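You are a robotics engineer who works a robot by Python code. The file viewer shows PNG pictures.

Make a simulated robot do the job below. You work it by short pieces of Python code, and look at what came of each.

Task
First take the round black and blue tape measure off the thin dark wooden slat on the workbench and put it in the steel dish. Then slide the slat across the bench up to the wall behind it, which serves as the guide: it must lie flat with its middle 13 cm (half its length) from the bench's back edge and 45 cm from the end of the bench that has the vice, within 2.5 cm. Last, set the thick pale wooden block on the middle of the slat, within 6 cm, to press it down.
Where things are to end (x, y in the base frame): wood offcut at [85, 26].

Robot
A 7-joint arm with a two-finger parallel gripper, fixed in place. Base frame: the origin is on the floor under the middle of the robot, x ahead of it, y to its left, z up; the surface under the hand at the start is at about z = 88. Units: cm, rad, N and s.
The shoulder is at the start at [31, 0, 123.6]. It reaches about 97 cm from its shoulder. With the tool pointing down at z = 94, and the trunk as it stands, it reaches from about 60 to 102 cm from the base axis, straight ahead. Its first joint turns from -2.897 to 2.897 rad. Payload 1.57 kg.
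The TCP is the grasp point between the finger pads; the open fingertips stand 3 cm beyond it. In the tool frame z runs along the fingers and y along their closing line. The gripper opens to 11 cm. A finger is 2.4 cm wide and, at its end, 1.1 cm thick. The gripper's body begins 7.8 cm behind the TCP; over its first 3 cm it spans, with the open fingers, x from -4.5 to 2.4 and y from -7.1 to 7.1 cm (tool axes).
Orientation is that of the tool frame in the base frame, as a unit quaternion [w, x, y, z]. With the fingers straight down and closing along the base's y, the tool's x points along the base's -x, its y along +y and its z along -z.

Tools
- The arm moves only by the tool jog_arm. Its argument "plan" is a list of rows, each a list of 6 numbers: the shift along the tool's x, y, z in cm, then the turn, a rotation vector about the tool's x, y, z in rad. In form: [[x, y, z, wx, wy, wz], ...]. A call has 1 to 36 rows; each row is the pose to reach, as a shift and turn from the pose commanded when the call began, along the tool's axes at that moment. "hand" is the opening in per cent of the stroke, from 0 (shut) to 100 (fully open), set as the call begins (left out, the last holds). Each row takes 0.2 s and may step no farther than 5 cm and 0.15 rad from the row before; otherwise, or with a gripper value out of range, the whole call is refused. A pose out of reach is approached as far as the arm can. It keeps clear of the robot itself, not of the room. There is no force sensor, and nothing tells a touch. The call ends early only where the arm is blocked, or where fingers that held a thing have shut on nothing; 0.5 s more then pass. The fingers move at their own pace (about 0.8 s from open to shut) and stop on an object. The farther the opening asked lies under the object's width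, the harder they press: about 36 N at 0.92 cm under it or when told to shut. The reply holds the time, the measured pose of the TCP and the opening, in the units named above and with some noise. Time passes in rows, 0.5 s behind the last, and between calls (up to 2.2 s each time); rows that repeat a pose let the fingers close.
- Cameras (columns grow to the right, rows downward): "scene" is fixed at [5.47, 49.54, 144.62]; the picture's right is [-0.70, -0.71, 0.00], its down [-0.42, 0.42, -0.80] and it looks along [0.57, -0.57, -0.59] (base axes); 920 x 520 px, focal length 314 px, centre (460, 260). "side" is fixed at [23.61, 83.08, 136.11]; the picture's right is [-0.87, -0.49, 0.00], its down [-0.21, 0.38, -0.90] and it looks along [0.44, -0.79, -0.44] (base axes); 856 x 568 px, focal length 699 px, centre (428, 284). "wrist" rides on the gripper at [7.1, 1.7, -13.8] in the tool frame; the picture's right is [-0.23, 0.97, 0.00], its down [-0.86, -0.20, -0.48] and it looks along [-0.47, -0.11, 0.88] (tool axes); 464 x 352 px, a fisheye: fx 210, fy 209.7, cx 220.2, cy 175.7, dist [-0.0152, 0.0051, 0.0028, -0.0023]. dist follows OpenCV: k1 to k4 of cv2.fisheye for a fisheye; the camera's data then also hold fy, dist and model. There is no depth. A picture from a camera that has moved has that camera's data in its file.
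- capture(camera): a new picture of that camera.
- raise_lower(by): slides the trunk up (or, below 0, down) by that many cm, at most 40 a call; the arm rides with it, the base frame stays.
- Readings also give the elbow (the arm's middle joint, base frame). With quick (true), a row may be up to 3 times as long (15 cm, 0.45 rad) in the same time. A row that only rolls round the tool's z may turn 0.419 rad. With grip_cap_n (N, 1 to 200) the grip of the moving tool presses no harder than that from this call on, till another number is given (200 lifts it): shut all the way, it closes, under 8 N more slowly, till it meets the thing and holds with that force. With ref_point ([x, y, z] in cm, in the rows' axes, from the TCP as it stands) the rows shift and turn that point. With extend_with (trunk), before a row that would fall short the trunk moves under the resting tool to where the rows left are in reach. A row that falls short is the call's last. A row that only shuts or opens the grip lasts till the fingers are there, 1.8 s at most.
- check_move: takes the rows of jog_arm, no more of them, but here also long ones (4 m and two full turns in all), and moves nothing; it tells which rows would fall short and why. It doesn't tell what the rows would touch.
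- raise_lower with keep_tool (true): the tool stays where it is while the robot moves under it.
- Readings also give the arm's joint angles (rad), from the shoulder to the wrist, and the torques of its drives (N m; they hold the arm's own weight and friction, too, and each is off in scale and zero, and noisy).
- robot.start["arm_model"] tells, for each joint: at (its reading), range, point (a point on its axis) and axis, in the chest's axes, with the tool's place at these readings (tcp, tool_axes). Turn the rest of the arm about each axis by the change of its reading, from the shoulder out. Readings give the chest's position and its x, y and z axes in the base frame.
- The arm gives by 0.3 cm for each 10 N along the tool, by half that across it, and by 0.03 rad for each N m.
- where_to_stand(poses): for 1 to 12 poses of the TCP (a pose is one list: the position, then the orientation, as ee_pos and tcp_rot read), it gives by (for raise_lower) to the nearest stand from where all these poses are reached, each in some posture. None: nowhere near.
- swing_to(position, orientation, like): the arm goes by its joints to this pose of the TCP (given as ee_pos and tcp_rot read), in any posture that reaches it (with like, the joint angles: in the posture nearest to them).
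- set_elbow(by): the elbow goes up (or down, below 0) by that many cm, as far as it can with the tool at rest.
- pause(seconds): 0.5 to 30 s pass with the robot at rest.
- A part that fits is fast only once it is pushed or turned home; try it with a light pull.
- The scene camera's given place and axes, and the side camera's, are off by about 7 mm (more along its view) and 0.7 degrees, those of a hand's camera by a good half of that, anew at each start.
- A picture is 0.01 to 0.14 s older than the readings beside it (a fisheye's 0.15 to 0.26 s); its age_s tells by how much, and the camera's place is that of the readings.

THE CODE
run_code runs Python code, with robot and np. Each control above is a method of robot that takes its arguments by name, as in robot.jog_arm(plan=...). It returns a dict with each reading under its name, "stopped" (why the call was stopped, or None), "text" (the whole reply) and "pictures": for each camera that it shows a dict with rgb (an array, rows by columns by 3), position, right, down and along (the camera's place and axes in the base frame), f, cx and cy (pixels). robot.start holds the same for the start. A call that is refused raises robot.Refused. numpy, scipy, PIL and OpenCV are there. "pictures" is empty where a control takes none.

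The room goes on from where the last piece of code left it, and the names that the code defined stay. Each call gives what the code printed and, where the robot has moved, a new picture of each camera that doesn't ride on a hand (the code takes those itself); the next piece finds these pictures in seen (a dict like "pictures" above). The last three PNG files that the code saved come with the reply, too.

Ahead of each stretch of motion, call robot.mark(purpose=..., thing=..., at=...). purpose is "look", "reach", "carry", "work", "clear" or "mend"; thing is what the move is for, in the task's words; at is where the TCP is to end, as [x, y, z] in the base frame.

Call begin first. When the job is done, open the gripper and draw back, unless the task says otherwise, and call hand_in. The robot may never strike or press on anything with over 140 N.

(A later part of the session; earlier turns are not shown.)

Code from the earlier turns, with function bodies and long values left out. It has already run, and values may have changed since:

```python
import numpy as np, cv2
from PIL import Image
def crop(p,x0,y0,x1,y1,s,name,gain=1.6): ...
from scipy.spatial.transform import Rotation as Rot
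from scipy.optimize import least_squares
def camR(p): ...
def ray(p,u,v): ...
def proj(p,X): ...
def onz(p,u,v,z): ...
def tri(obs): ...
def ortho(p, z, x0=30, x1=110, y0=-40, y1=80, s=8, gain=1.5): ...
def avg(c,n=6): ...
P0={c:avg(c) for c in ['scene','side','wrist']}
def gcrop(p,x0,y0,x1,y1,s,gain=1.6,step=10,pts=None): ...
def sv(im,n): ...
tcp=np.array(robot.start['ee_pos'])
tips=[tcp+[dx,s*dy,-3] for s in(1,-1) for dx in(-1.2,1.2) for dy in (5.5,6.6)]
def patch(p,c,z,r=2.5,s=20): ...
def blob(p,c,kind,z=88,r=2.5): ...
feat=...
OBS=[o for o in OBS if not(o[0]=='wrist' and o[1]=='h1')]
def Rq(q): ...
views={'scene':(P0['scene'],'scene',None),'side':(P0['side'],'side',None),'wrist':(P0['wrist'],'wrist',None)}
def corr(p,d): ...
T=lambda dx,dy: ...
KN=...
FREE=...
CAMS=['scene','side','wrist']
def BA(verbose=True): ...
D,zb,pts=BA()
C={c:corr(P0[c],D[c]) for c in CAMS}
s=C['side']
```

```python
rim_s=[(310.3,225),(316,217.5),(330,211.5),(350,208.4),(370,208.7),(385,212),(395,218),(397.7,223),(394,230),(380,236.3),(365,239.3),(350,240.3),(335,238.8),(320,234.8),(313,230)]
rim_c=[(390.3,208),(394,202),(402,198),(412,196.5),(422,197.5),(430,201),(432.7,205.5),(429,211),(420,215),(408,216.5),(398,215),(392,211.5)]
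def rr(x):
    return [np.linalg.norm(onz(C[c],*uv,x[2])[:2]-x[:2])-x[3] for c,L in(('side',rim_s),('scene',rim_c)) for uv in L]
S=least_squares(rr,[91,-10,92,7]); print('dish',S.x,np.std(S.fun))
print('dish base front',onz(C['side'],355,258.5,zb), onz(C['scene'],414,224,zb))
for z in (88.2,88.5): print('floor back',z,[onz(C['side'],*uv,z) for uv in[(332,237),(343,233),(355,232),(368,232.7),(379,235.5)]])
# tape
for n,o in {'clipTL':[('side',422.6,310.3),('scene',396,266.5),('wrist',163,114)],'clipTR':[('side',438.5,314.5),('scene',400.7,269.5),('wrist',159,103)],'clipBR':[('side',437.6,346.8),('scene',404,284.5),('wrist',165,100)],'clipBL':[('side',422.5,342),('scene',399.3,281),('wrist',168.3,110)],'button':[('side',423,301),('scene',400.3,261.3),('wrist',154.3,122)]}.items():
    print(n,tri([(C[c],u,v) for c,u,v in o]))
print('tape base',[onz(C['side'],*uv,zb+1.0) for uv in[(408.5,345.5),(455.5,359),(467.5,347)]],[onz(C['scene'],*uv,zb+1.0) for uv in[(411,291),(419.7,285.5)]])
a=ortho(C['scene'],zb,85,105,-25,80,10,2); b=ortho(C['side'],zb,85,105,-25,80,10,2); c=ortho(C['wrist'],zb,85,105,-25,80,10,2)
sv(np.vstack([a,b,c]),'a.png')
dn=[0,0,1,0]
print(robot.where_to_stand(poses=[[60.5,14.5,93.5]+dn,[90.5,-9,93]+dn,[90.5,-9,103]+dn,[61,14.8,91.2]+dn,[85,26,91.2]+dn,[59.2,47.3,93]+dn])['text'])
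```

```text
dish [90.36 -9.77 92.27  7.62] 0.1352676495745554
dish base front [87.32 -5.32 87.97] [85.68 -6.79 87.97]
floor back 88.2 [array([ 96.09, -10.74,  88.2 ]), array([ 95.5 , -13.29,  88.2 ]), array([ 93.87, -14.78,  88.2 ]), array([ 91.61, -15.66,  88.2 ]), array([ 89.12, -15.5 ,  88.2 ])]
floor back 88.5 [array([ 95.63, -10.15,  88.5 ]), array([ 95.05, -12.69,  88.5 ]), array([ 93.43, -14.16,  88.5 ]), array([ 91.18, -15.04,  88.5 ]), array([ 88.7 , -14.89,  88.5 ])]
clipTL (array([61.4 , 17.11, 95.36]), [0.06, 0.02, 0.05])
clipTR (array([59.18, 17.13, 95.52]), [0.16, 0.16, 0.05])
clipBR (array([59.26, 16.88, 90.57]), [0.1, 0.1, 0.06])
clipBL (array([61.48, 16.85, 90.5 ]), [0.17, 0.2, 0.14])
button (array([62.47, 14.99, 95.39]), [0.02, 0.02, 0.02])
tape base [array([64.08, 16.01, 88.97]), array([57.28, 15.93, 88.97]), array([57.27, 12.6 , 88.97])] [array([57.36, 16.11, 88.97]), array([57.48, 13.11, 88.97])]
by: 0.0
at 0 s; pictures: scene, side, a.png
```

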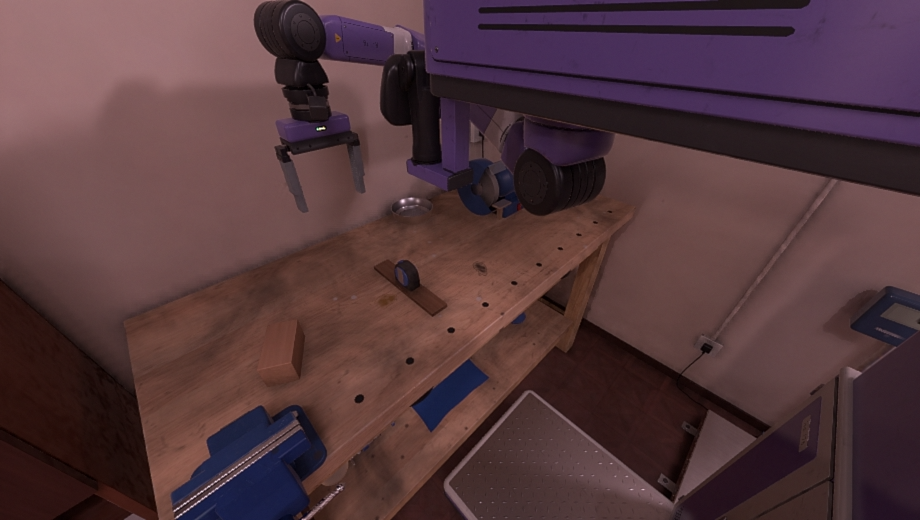

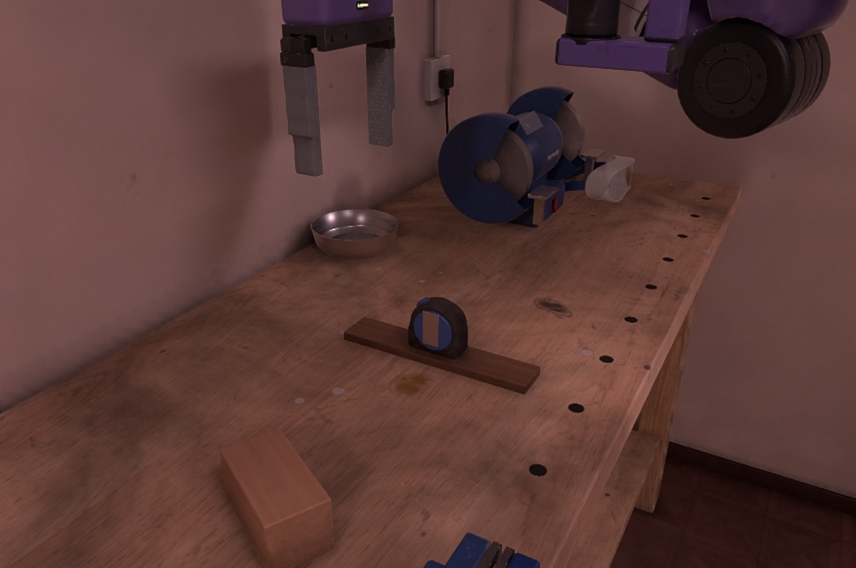

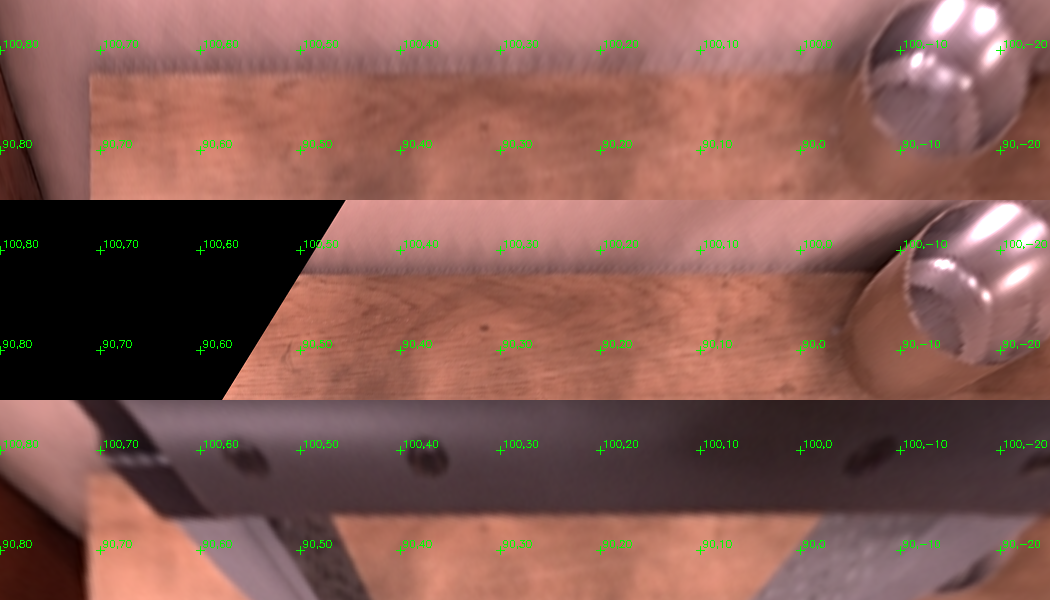

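```python
R0=Rq([0,0,1,0])
def ori(yaw=0,tilt=0): # tilt>0: fingers lean toward +x
    return Rot.from_euler('z',yaw).as_matrix()@Rot.from_euler('y',-tilt).as_matrix()@R0
cmd={'p':np.array(robot.start['ee_pos'],float),'R':R0.copy()}
def row(p,R,p0=None,Rr=None):
    p0=cmd['p'] if p0 is None else p0; Rr=cmd['R'] if Rr is None else Rr
    return [float(v) for v in list(Rr.T@(np.array(p)-p0))+list(Rot.from_matrix(Rr.T@R).as_rotvec())]
def path(wps,R1=None,v=4.0,a=1.2,rad=4,turn=(0.05,0.85),vend=0.3):
    W=[cmd['p']]+[np.array(w,float) for w in wps]; pts=[W[0]]
    for i in range(1,len(W)-1):
        l0=np.linalg.norm(W[i]-W[i-1]); l1=np.linalg.norm(W[i+1]-W[i])
        r0=min(rad,l0*(0.8 if i==1 else .5)); r1=min(rad,l1*(0.8 if i==len(W)-2 else .5))
        A=W[i]+(W[i-1]-W[i])*r0/l0; B=W[i]+(W[i+1]-W[i])*r1/l1
        pts+=[(1-t)**2*A+2*t*(1-t)*W[i]+t*t*B for t in np.linspace(0,1,20)]
    pts=np.array(pts+[W[-1]]); s=np.r_[0,np.cumsum(np.linalg.norm(np.diff(pts,axis=0),axis=1))]; L=s[-1]
    g=np.linspace(0,L,800); vel=np.minimum(v,np.minimum(np.sqrt(.3**2+2*a*g),np.sqrt(vend**2+1.4*a*(L-g))))
    t=np.r_[0,np.cumsum(np.diff(g)/((vel[1:]+vel[:-1])/2))]; n=int(np.ceil(t[-1]))
    ss=np.interp(np.arange(1,n+1)/n*t[-1],t,g)
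    R1=cmd['R'] if R1 is None else R1; rv=Rot.from_matrix(cmd['R'].T@R1).as_rotvec(); out=[]
    for q in ss:
        f=np.clip((q/L-turn[0])/(turn[1]-turn[0]),0,1); f=f*f*(3-2*f)
        out.append((np.array([np.interp(q,s,pts[:,k]) for k in range(3)]),cmd['R']@Rot.from_rotvec(rv*f).as_matrix()))
    return out
def go(poses,**kw):
    r=robot.jog_arm(plan=[row(p,R) for p,R in poses],**kw)
    if r['stopped'] is None: cmd['p'],cmd['R']=poses[-1][0].copy(),poses[-1][1].copy()
    print(len(poses),'rows; stopped:',r['stopped'],'cmd',cmd['p']); print(r['text']); return r
def hold(n=1,**kw): return go([(cmd['p'],cmd['R'])]*n,**kw)
byaw=np.arctan2(*( (pts['bA']+pts['bB']-pts['bC']-pts['bD'])[[1,0]])); bc=np.mean([pts[k] for k in('bA','bB','bC','bD')],0)
print('block',bc,np.degrees(byaw))
for tl in (0,0.12):
    Rt=ori(0,tl)
    seq=[([60.4,14.9,104],Rt),([60.4,14.9,93.6],Rt),([60.4,14.9,101],Rt),([90,-9.8,101],Rt),([90,-9.8,93],Rt),([90,-9.8,102],Rt),([60.4,14.8,98],R0),([60.4,14.8,91.2],R0),([84.7,26,91.2],R0),([84.7,26,100],R0),([59.2,47.4,101],ori(byaw)),([59.2,47.4,92.5],ori(byaw)),([59.2,47.4,98],ori(byaw)),([84.7,26,98],R0),([84.7,26,93.5],R0)]
    r=robot.check_move(plan=[row(*x) for x in seq]); print(tl,r['text'])
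print(tri([(C['side'],558,62),(C['scene'],409,172)]))
```

```text
block [59.25 47.36 93.78] -27.693164441533682
0 every row is in reach
0.12 every row is in reach
(array([ 44.78,  22.14, 126.4 ]), [0.07, 0.07])
at 0 s; pictures: scene, side
```

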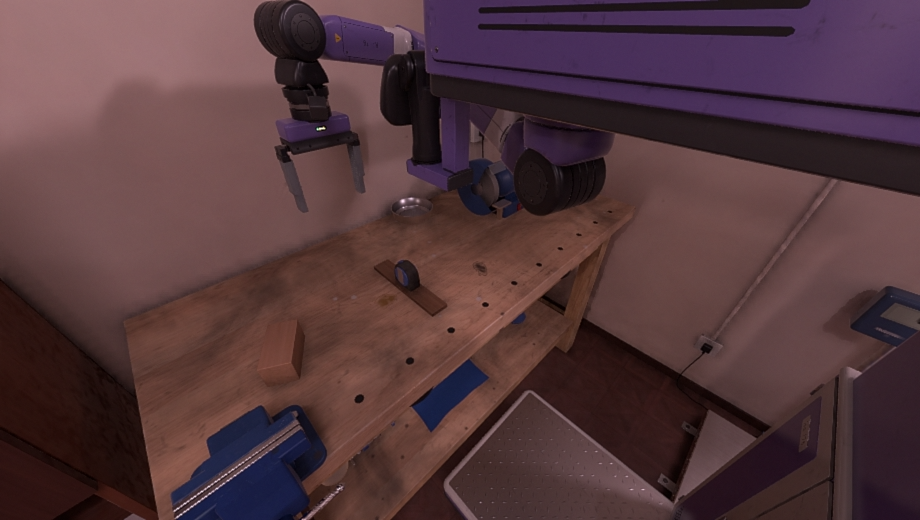

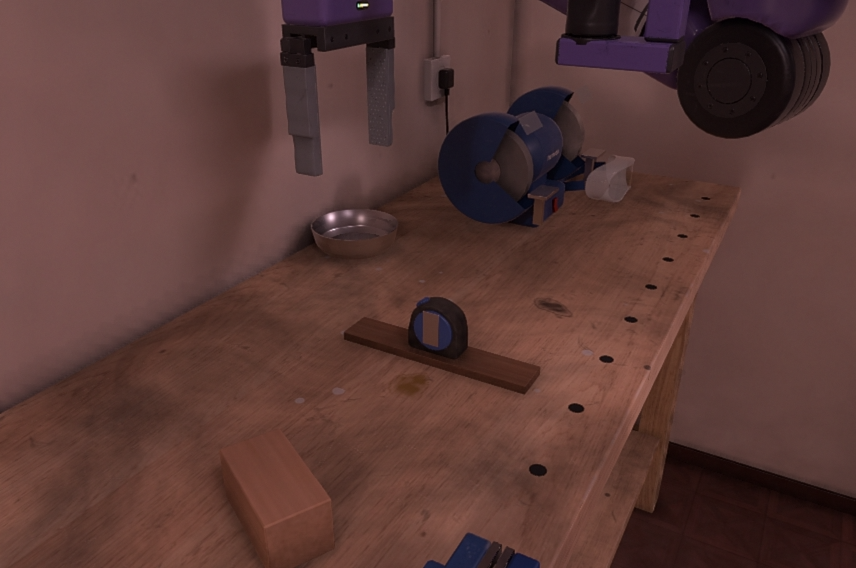

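```python
Rt=ori(0,0.12)
g1=[60.3,14.95,93.7]
robot.mark(purpose='reach',thing='tape measure',at=g1)
r=go(path([[60.0,14.95,104],g1],Rt,rad=6),hand=72)
P1={c:avg(c,3) for c in CAMS}
sv(gcrop(P1['wrist'],0,0,464,352,2,gain=1.3,step=50),'w.png')
sv(gcrop(P1['side'],330,230,560,410,4,gain=1.8),'a.png')
```

```text
12 rows; stopped: None cmd [60.3  14.95 93.7 ]
clock: 3.6
ee_pos: [60.14, 14.58, 93.65]
tcp_rot: [0.058, 0.0, 0.998, -0.001]
finger_gap: 7.9
joint angles: [0.586, 1.583, -1.782, 2.484, -1.841, 1.473, -1.22]
joint torques: [0.62, 12.55, 10.34, 1.68, 0.01, 0.16, -0.01]
elbow: [64.97, -18.02, 123.38]
joints allow a turn about the tool's z of: [4.363, -1.92]
trunk travel left (down, up): [-41.1, 19.9]
chest position: [31.15, -0.01, 123.49]
chest axes: [[1.0, 0.0, -0.0006], [0.0, 1.0, -0.0001], [0.0006, 0.0001, 1.0]]
at 4 s; pictures: scene, side, w.png, a.png
```

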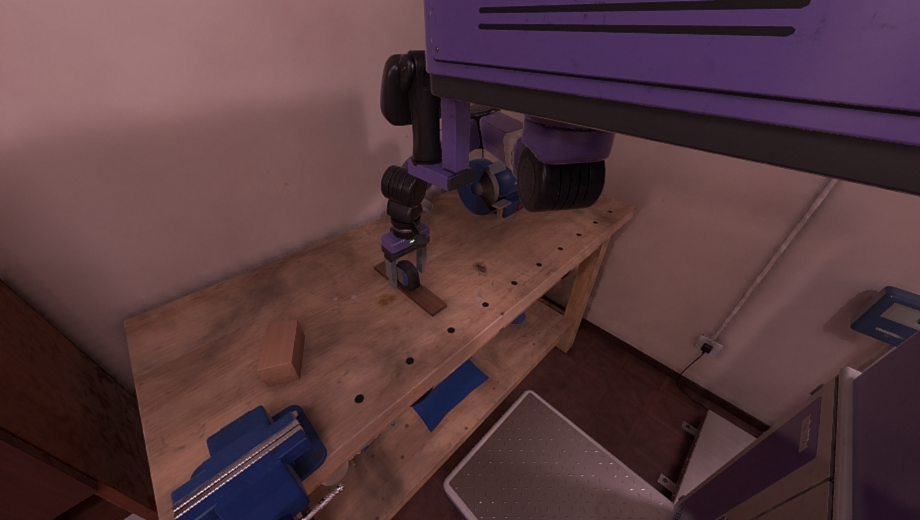

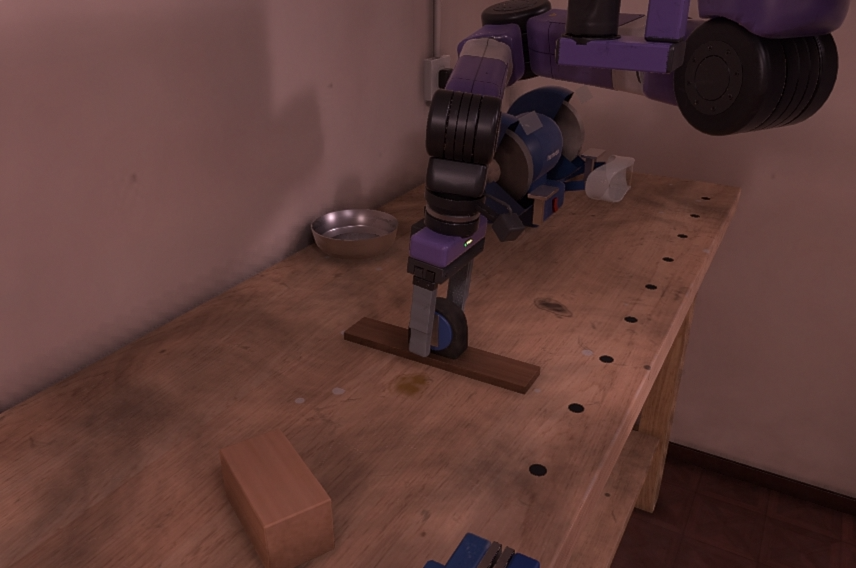

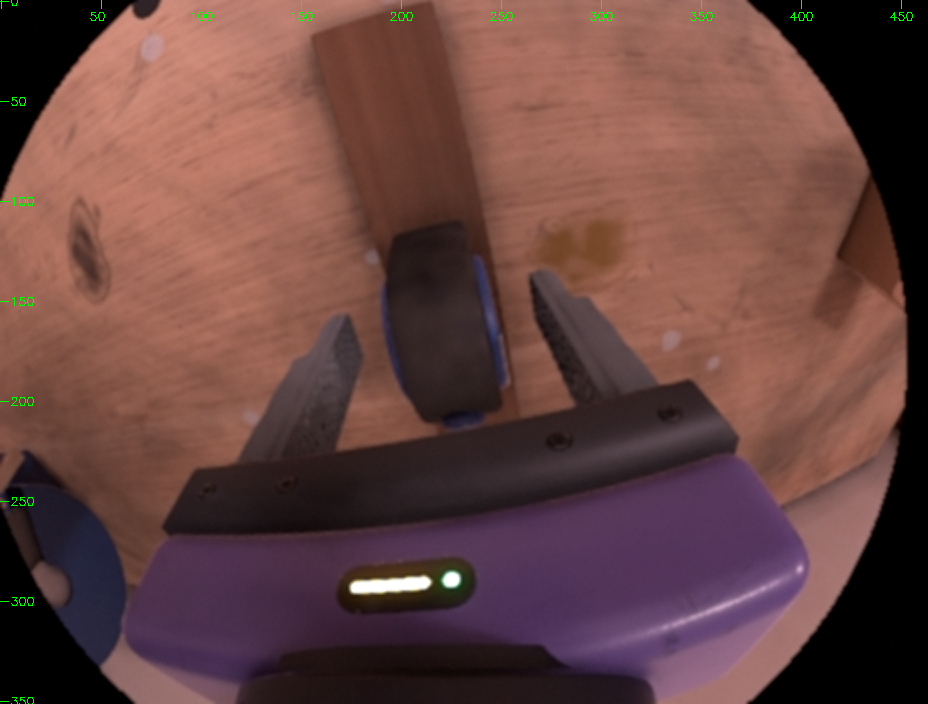

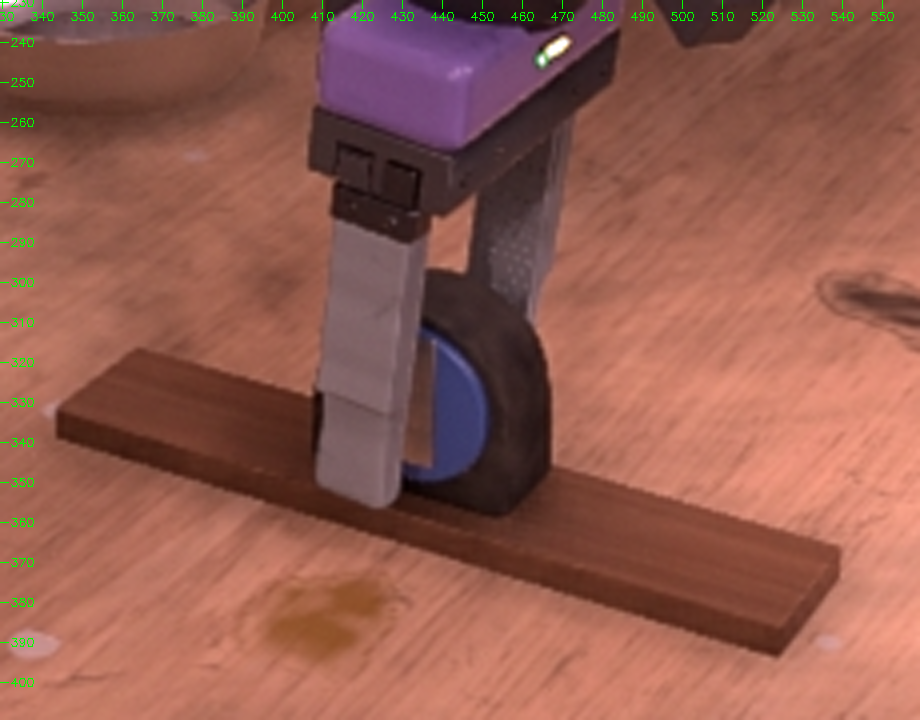

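```python
ps=[robot.capture(camera='wrist')['pictures']['wrist']['position'] for _ in range(5)]; print(np.array(ps))
print(P0['wrist']['position'],P1['wrist']['position'])
AM=robot.start['arm_model']
def fk(r):
    Rr=np.eye(3); t=np.zeros(3)
    for q,q0,p,a in zip(r['joint angles'],AM['at'],AM['point'],AM['axis']):
        a=np.array(a)/np.linalg.norm(a); Rj=Rot.from_rotvec(a*(q-q0)).as_matrix(); p=np.array(p)
        t=t+Rr@(p-Rj@p); Rr=Rr@Rj
    A=np.array(r['chest axes']).T
    return np.array(r['chest position'])+A@(Rr@np.array(AM['tcp'])+t)
print('fk',fk(robot.start),fk(r))
views['w1']=(P1['wrist'],'wrist',None)
w=corr(P1['wrist'],D['wrist'])
for k in ['s1','s2','s3']:
    q,uv,a=blob(w,pts[k],'w',zb,1.6); print(k,q,pts[k],a); OBS.append(('w1',k,uv))
def tipsof(p,R,gap): return [np.array(p)+R@np.array([dx,s*(gap/2+dy),3]) for s in(1,-1) for dx in(-1.2,1.2) for dy in (0,1.1)]
tp=tipsof(r['ee_pos'],Rq(r['tcp_rot']),7.9)
sv(gcrop(P1['side'],390,300,480,380,9,gain=1.8,pts=proj(C['side'],tp[:4])),'a.png')
sv(gcrop(P1['scene'],375,240,440,300,12,gain=1.8,pts=proj(C['scene'],tp)),'b.png')
sv(ortho(w,89,42,72,0,30,25,1.6),'c.png')
```

```text
[[ 51.53  16.49 106.79]
 [ 51.53  16.49 106.79]
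 [ 51.53  16.49 106.79]
 [ 51.53  16.49 106.79]
 [ 51.53  16.49 106.79]]
[ 56.67  29.14 133.63] [ 51.53  16.49 106.79]
fk [ 63.74  27.58 119.77] [60.22 14.7  93.87]
s1 [69.81 31.95 87.97] [69.7  31.38 87.97] 25.22517
s2 [66.96 28.11 87.97] [66.91 27.62 87.97] 23.969627
s3 [43.82  4.95 87.97] [43.89  4.68 87.97] 25.021408
at 4 s; pictures: a.png, b.png, c.png
```

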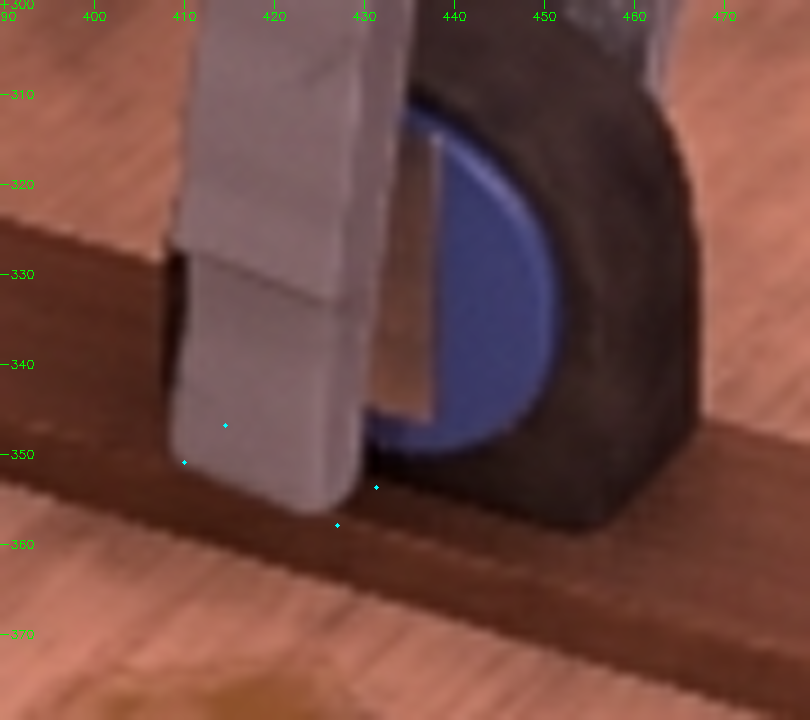

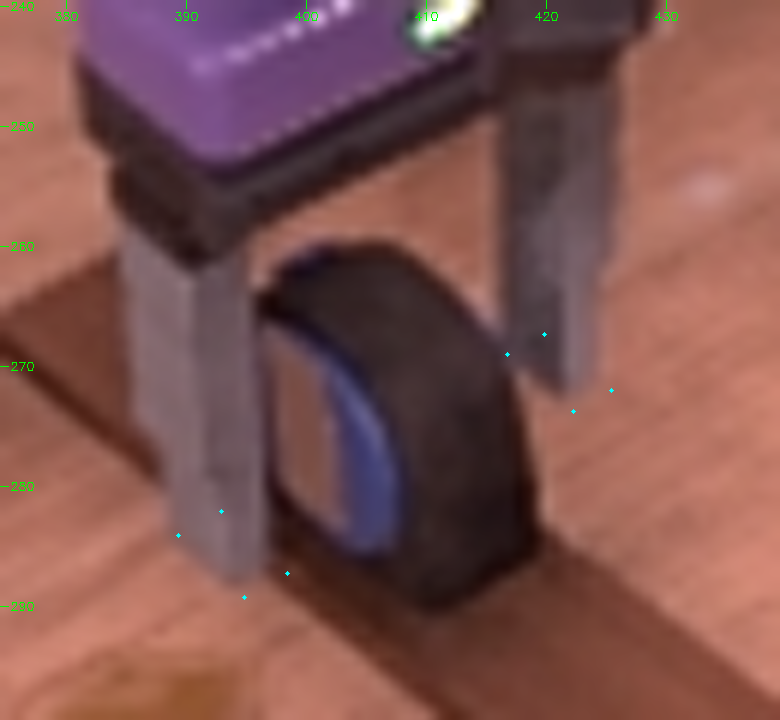

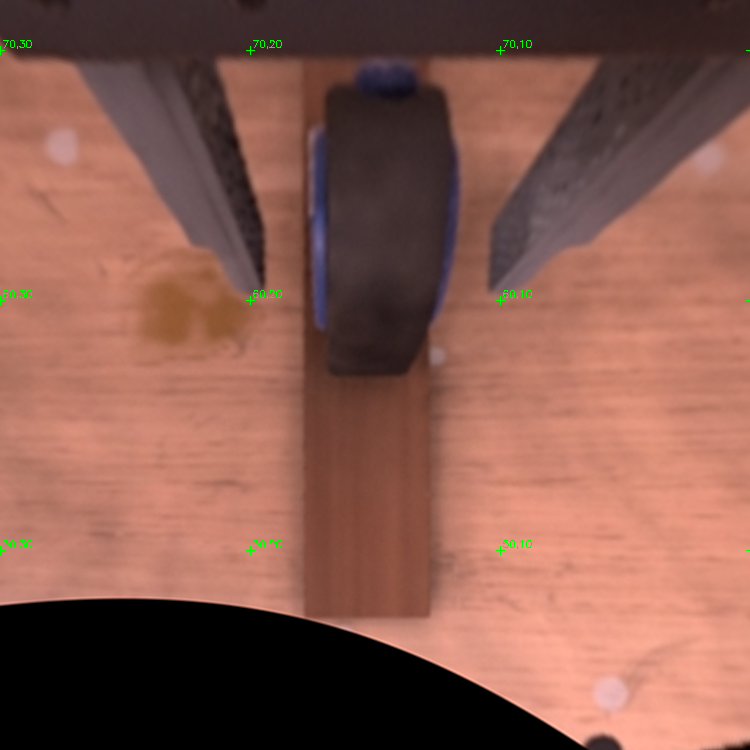

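```python
Rc=R0.T@camR(P0['wrist'])
def toolfromcam(p):
    R=camR(p)@Rc.T; return p['position']-R@np.array([7.1,1.7,-13.8]),R
t0,Ra=toolfromcam(P0['wrist']); t1,Rb=toolfromcam(P1['wrist']); print(t0,t1)
ta=np.array([63.74,27.56,119.8]); tb=np.array([60.24,14.73,93.75])
KN=[(v,X-tcp+(t0 if v=='wrist' else ta),uv) for v,X,uv in KN]
Tb=lambda dx,dy: tb+Rb@np.array([-dx,dy,3])
KN+=[('side',Tb(1.2,5.05),(408.5,351)),('side',Tb(-1.2,5.05),(425.3,357.3)),('side',Tb(-1.2,3.95),(429.7,353)),
('scene',Tb(1.2,5.05),(388.5,284)),('scene',Tb(-1.2,5.05),(393.7,288.7)),('scene',Tb(-1.2,3.95),(397,286.7)),('scene',Tb(-1.2,-3.95),(421.2,272.8)),('scene',Tb(-1.2,-5.05),(424.3,271.3))]
def BA(verbose=True):
    fk_=sorted({o[1] for o in OBS}); gk=sorted({o[1] for o in FREE}); wv=[k for k in views if views[k][1]=='wrist']
    x0=[0.]*18+[88.]
    for k in fk_:
        o=[o for o in OBS if o[1]==k][0]; x0+=list(onz(views[o[0]][0],*o[2],88)[:2])
    for k in gk: x0+=list(tri([(views[o[0]][0],*o[2]) for o in FREE if o[1]==k])[0])
    nb=len(x0); x0+=[0.]*(6*len(wv))
    def un(x):
        D={c:x[6*i:6*i+6] for i,c in enumerate(CAMS)}; zb=x[18]
        pts={k:np.array([*x[19+2*i:21+2*i],zb]) for i,k in enumerate(fk_)}; b=19+2*len(fk_)
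        pts.update({k:x[b+3*i:b+3*i+3] for i,k in enumerate(gk)}); E={k:x[nb+6*i:nb+6*i+6] for i,k in enumerate(wv)}; return D,zb,pts,E
    def res(x):
        D,zb,pts,E=un(x); V={k:corr(v[0],D[v[1]]+E.get(k,0)) for k,v in views.items()}; r=[]
        for v,k,uv in OBS: r+=list((proj(V[v],pts[k])[0]-uv)/0.3)
        for v,k,uv in FREE: r+=list((proj(V[v],pts[k])[0]-uv)/0.8)
        for v,X,uv in KN: r+=list((proj(V[v],X)[0]-uv)/1.2)
        for c in CAMS:
            s=0.55 if c=='wrist' else 1
            r+=list(D[c][:3]/(np.array([.45,.45,.7])*s))+list(D[c][3:]/(0.008*s))
        for e in E.values(): r+=list(e[:3]/0.08)+list(e[3:]/0.002)
        r.append((zb-88)/0.6)
        return np.array(r)
    S=least_squares(res,np.array(x0),x_scale='jac',loss='soft_l1',f_scale=2)
    D,zb,pts,E=un(S.x); cov=np.linalg.inv(S.jac.T@S.jac)
    print('rms',np.sqrt(np.mean(S.fun**2)),'zb',zb,'+-',np.sqrt(cov[18,18]))
    if verbose:
        for c in D: print(c,D[c][:3],np.degrees(D[c][3:]))
        for c in E: print(c,E[c][:3],np.degrees(E[c][3:]))
        for k in pts: print(k,pts[k])
    return D,zb,pts
D,zb,pts=BA(); C={c:corr(P0[c],D[c]) for c in CAMS}
print('slat top',[onz(C['side'],*uv,zb+1) for uv in[(343.7,332),(364.3,316.3),(539.5,366.3),(524.7,386.5)]])
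S=least_squares(rr,[91,-10,92,7]); print('dish',S.x,np.std(S.fun))
```

```text
[ 63.77  27.44 119.83] [60.2  14.81 93.91]
rms 0.4400104231943908 zb 88.00584849263788 +- 0.10284360006010176
scene [-0.05 -0.09 -0.38] [-0.53  0.11 -0.42]
side [ 0.17 -0.07  0.91] [-0.14 -0.12 -0.1 ]
wrist [-0.15  0.02 -0.01] [ 0.24 -0.04  0.2 ]
wrist [ 0.06  0.02 -0.06] [0.03 0.11 0.04]
w1 [-0.08 -0.02  0.05] [ 0.02 -0.12  0.  ]
h1 [41.22 28.85 88.01]
h2 [41.23 16.89 88.01]
h3 [41.25  4.91 88.01]
h4 [41.29 -7.05 88.01]
h5 [ 41.32 -18.97  88.01]
h6 [ 41.31 -30.88  88.01]
s1 [69.68 31.23 88.01]
s2 [66.88 27.47 88.01]
s3 [43.88  4.59 88.01]
s4 [73.11 -3.35 88.01]
bA [65.45 47.24 94.  ]
bB [62.99 41.9  93.78]
bC [53.   47.16 93.67]
bD [55.69 52.38 93.81]
slat top [array([73.35, 17.17, 89.01]), array([73.41, 12.19, 89.01]), array([47.5 , 12.24, 89.01]), array([47.43, 17.18, 89.01])]
dish [90.16 -9.77 92.29  7.58] 0.121613021114608
at 4 s; pictures: none, as the robot has not moved
```

```python
gc,_=tri([(C['side'],487,171),(C['scene'],481,187),(C['wrist'],42,206)]); print('grinder hub',gc,_)
assert gc[1]<-24
cmd['p']=np.array([60.26,14.74,93.74])
r=hold(1,hand=0,grip_cap_n=25)
assert 3<r['finger_gap']<5
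d1=[89.8,-9.75,94.3]
robot.mark(purpose='carry',thing='tape measure',at=[89.8,-9.75,93.0])
r=go(path([[60.26,14.74,101.5],[89.8,-9.75,102],d1],rad=5))
P2={c:avg(c,3) for c in CAMS}
sv(gcrop(P2['wrist'],0,0,464,352,2,gain=1.3,step=50),'w.png')
sv(gcrop(P2['side'],290,150,420,280,7,gain=1.8),'a.png')
sv(gcrop(P2['scene'],375,160,455,235,10,gain=1.8),'b.png')
```

```text
grinder hub [ 72.78 -26.9   99.63] [0.47, 0.4, 0.39]
1 rows; stopped: None cmd [60.26 14.74 93.74]
clock: 6.2
ee_pos: [60.16, 14.58, 93.65]
tcp_rot: [0.059, 0.0, 0.998, 0.001]
finger_gap: 3.16
joint angles: [0.59, 1.583, -1.784, 2.487, -1.847, 1.47, -1.22]
joint torques: [-0.46, 12.22, 9.64, 1.64, -0.1, 0.3, 0.08]
elbow: [65.01, -18.07, 123.22]
joints allow a turn about the tool's z of: [4.363, -1.92]
trunk travel left (down, up): [-41.1, 19.9]
chest position: [31.14, -0.01, 123.49]
chest axes: [[1.0, 0.0, -0.0006], [0.0, 1.0, -0.0001], [0.0006, 0.0001, 1.0]]
16 rows; stopped: None cmd [89.8  -9.75 94.3 ]
clock: 9.7
ee_pos: [89.82, -9.7, 94.15]
tcp_rot: [0.06, -0.001, 0.998, 0.001]
finger_gap: 3.16
joint angles: [0.892, 1.543, -1.676, 1.55, -1.672, 1.368, -2.47]
joint torques: [0.06, 18.4, 13.65, 1.2, 0.0, -0.04, 0.05]
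elbow: [57.99, -27.42, 121.9]
joints allow a turn about the tool's z of: [5.585, -0.524]
trunk travel left (down, up): [-41.1, 19.9]
chest position: [31.23, 0.09, 123.43]
chest axes: [[1.0, 0.0, -0.0008], [0.0, 1.0, 0.0004], [0.0008, -0.0004, 1.0]]
at 10 s; pictures: scene, side, w.png, a.png, b.png
```

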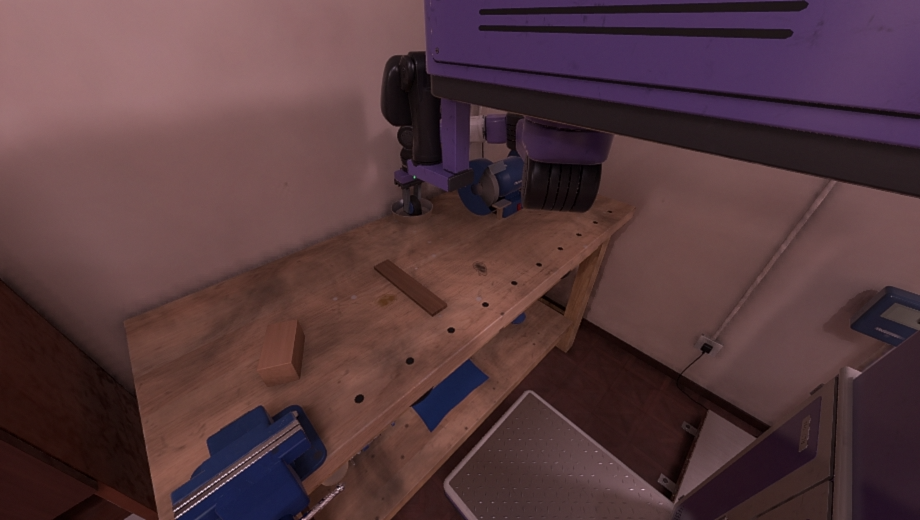

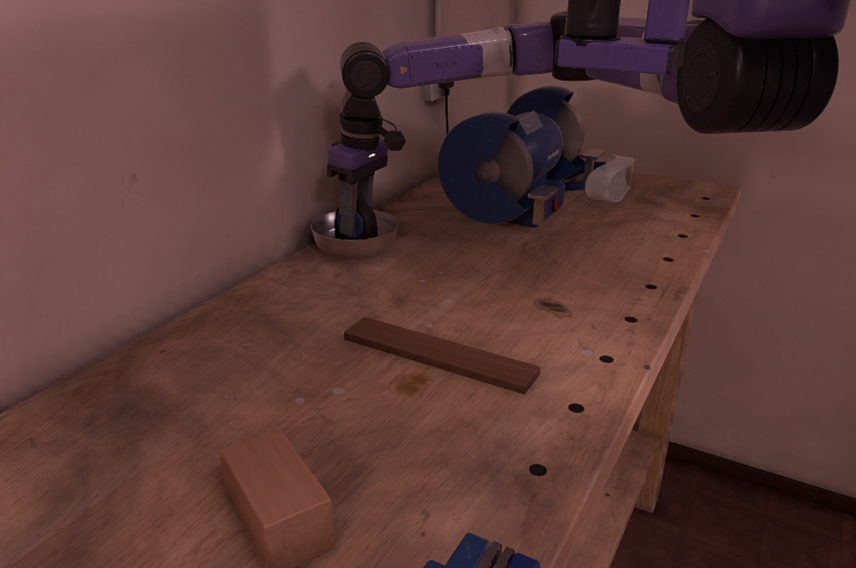

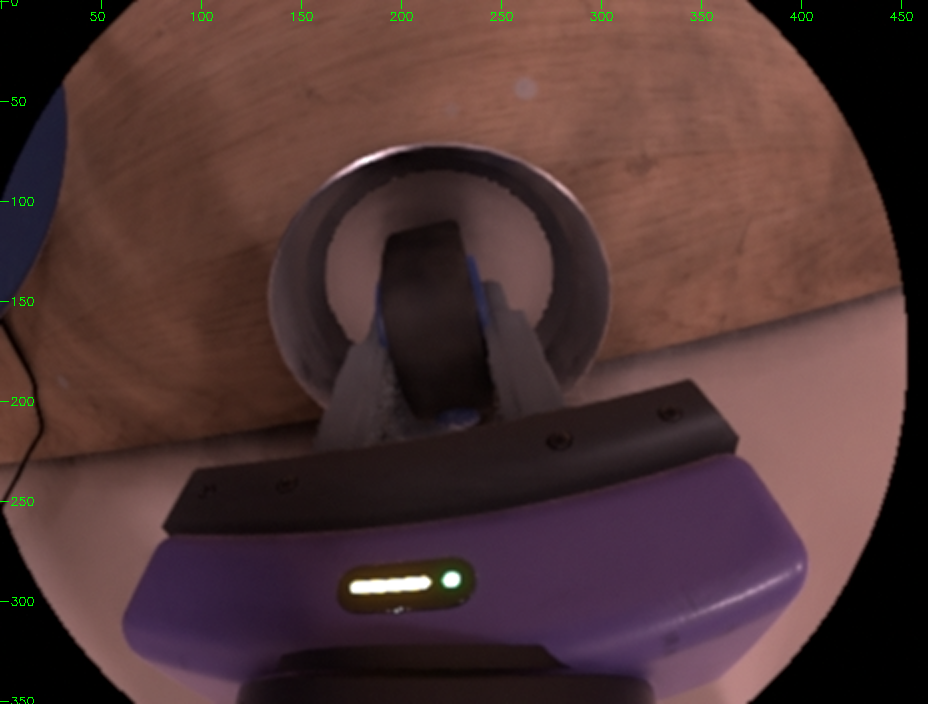

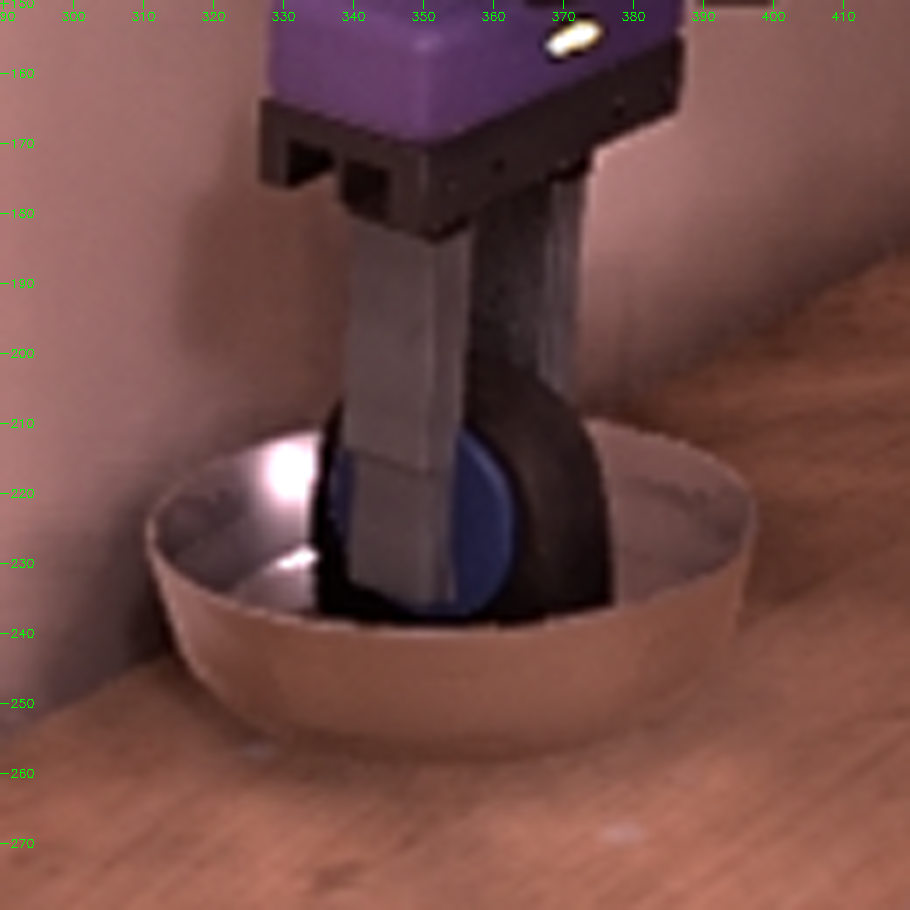

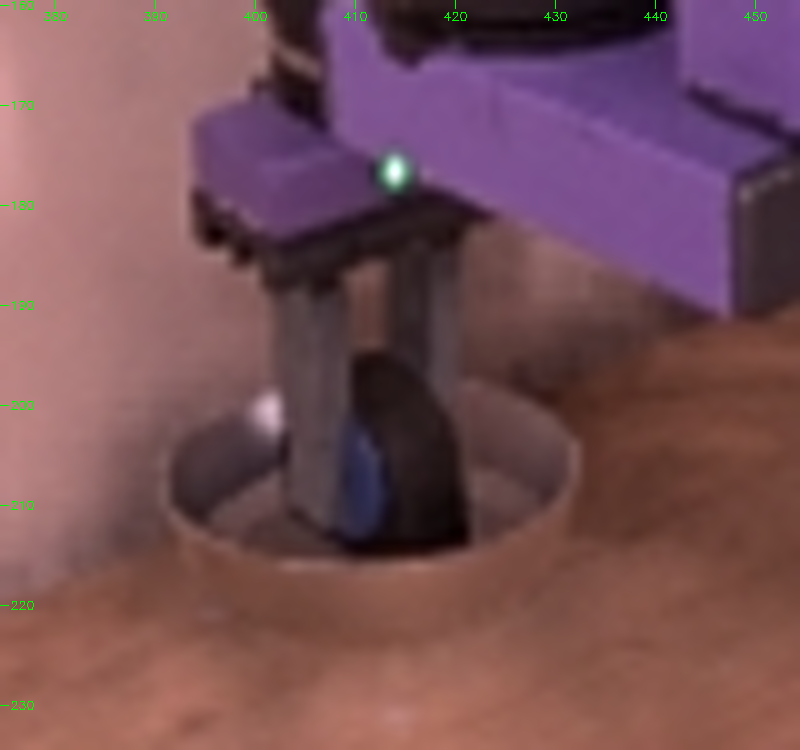

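```python
w2=corr(P2['wrist'],D['wrist']); print(toolfromcam(P2['wrist'])[0],fk(r))
sv(gcrop(P2['wrist'],120,30,330,220,5,gain=2),'w.png')
sv(ortho(w2,88,75,105,-30,35,16,2),'a.png')
```

```text
[89.64 -9.8  94.2 ] [89.88 -9.56 94.27]
at 10 s; pictures: w.png, a.png
```

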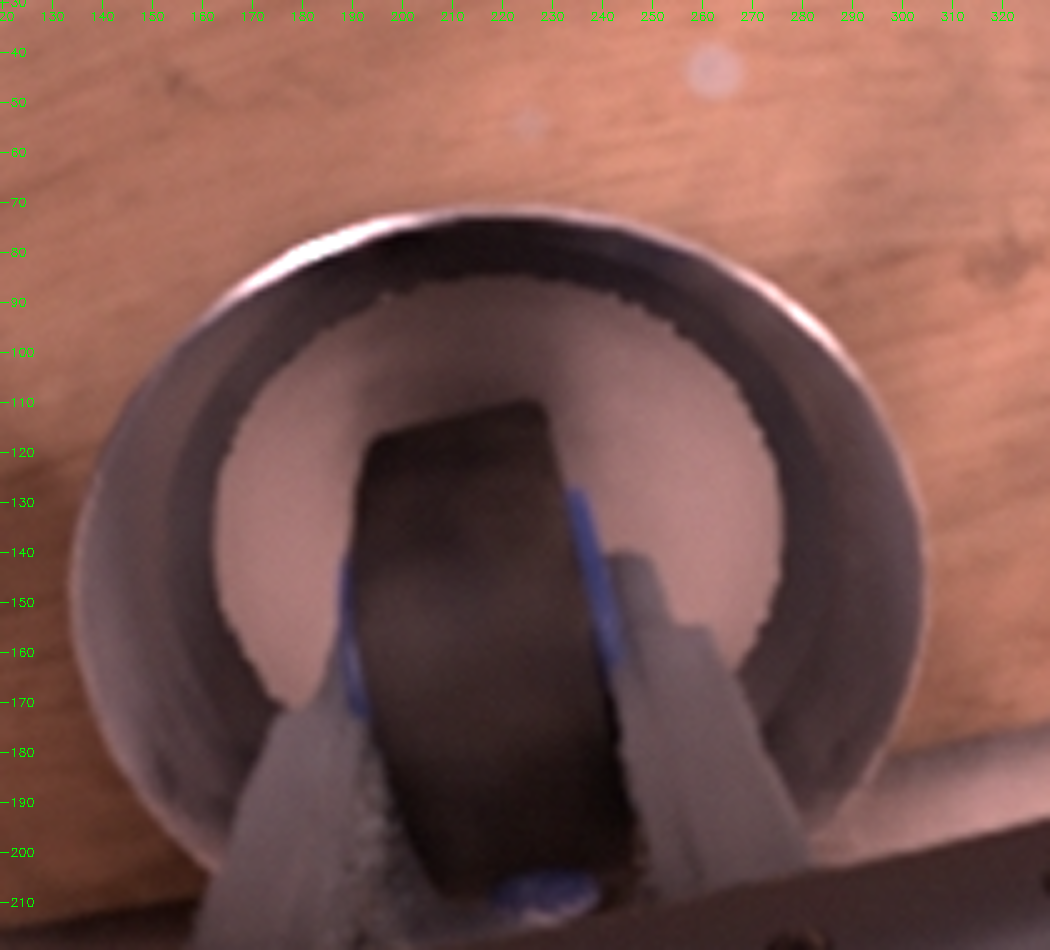

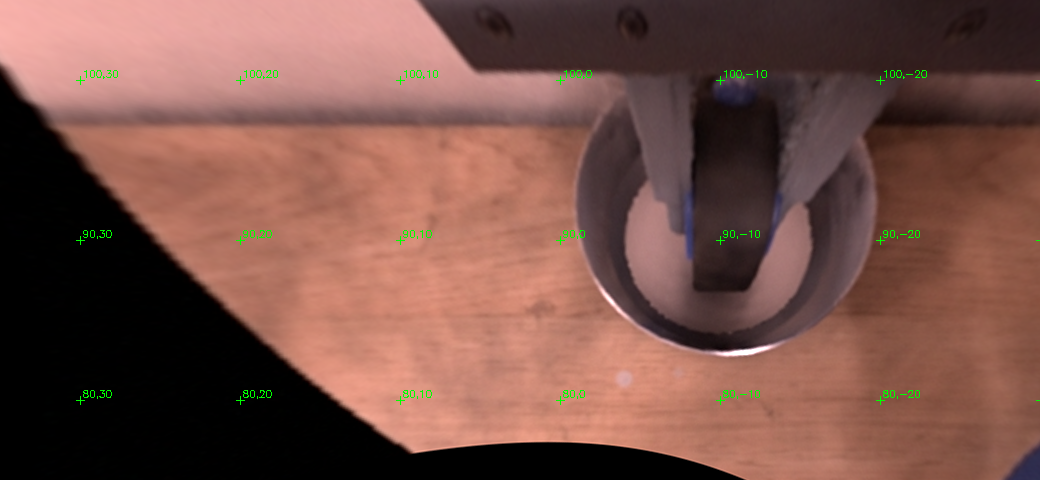

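```python
r=go(path([[89.8,-9.75,93.08]],v=0.6))
robot.mark(purpose='clear',thing='tape measure',at=[89.8,-9.75,93.08])
r=hold(1,hand=62)
assert r['finger_gap']>6
g2=[60.45,14.8,91.3]
robot.mark(purpose='reach',thing='slat',at=g2)
r=go(path([[88.8,-9.75,103.5],[60.45,14.8,99],g2],R0,rad=4.5,turn=(0.2,0.8)))
P3={c:avg(c,3) for c in CAMS}
sv(gcrop(P3['wrist'],0,0,464,352,2,gain=1.3,step=50),'w.png')
sv(gcrop(P3['side'],290,180,560,410,4,gain=1.8),'a.png')
print(toolfromcam(P3['wrist'])[0],fk(r))
```

```text
3 rows; stopped: None cmd [89.8  -9.75 93.08]
clock: 10.6
ee_pos: [89.8, -9.86, 93.07]
tcp_rot: [0.059, 0.0, 0.998, 0.002]
finger_gap: 3.16
joint angles: [0.892, 1.529, -1.689, 1.545, -1.682, 1.356, -2.471]
joint torques: [-0.71, 17.48, 14.67, 0.72, 0.0, 0.1, 0.06]
elbow: [57.85, -27.21, 121.66]
joints allow a turn about the tool's z of: [5.585, -0.524]
trunk travel left (down, up): [-41.1, 19.9]
chest position: [31.22, 0.1, 123.44]
chest axes: [[1.0, 0.0, -0.0007], [0.0, 1.0, 0.0003], [0.0007, -0.0003, 1.0]]
1 rows; stopped: None cmd [89.8  -9.75 93.08]
clock: 11.3
ee_pos: [89.78, -9.76, 93.0]
tcp_rot: [0.058, 0.0, 0.998, 0.002]
finger_gap: 6.76
joint angles: [0.89, 1.527, -1.689, 1.539, -1.681, 1.356, -2.475]
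joint torques: [-0.47, 17.85, 13.46, 0.13, 0.03, 0.18, 0.05]
elbow: [57.85, -27.21, 121.66]
joints allow a turn about the tool's z of: [5.585, -0.524]
trunk travel left (down, up): [-41.1, 19.9]
chest position: [31.22, 0.1, 123.44]
chest axes: [[1.0, 0.0, -0.0007], [0.0, 1.0, 0.0003], [0.0007, -0.0003, 1.0]]
17 rows; stopped: None cmd [60.45 14.8  91.3 ]
clock: 15.1
ee_pos: [60.63, 14.94, 91.05]
tcp_rot: [0.0, 0.002, 1.0, -0.002]
finger_gap: 6.76
joint angles: [0.597, 1.534, -1.829, 2.379, -1.785, 1.422, -1.337]
joint torques: [-0.18, 12.25, 10.01, 1.72, 0.11, 0.14, 0.0]
elbow: [64.45, -18.63, 121.39]
joints allow a turn about the tool's z of: [4.538, -1.745]
trunk travel left (down, up): [-41.1, 19.9]
chest position: [31.14, 0.01, 123.83]
chest axes: [[1.0, 0.0001, -0.0006], [-0.0001, 1.0, -0.0001], [0.0006, 0.0001, 1.0]]
[60.49 14.82 91.2 ] [60.59 14.86 91.4 ]
at 15 s; pictures: scene, side, w.png, a.png
```

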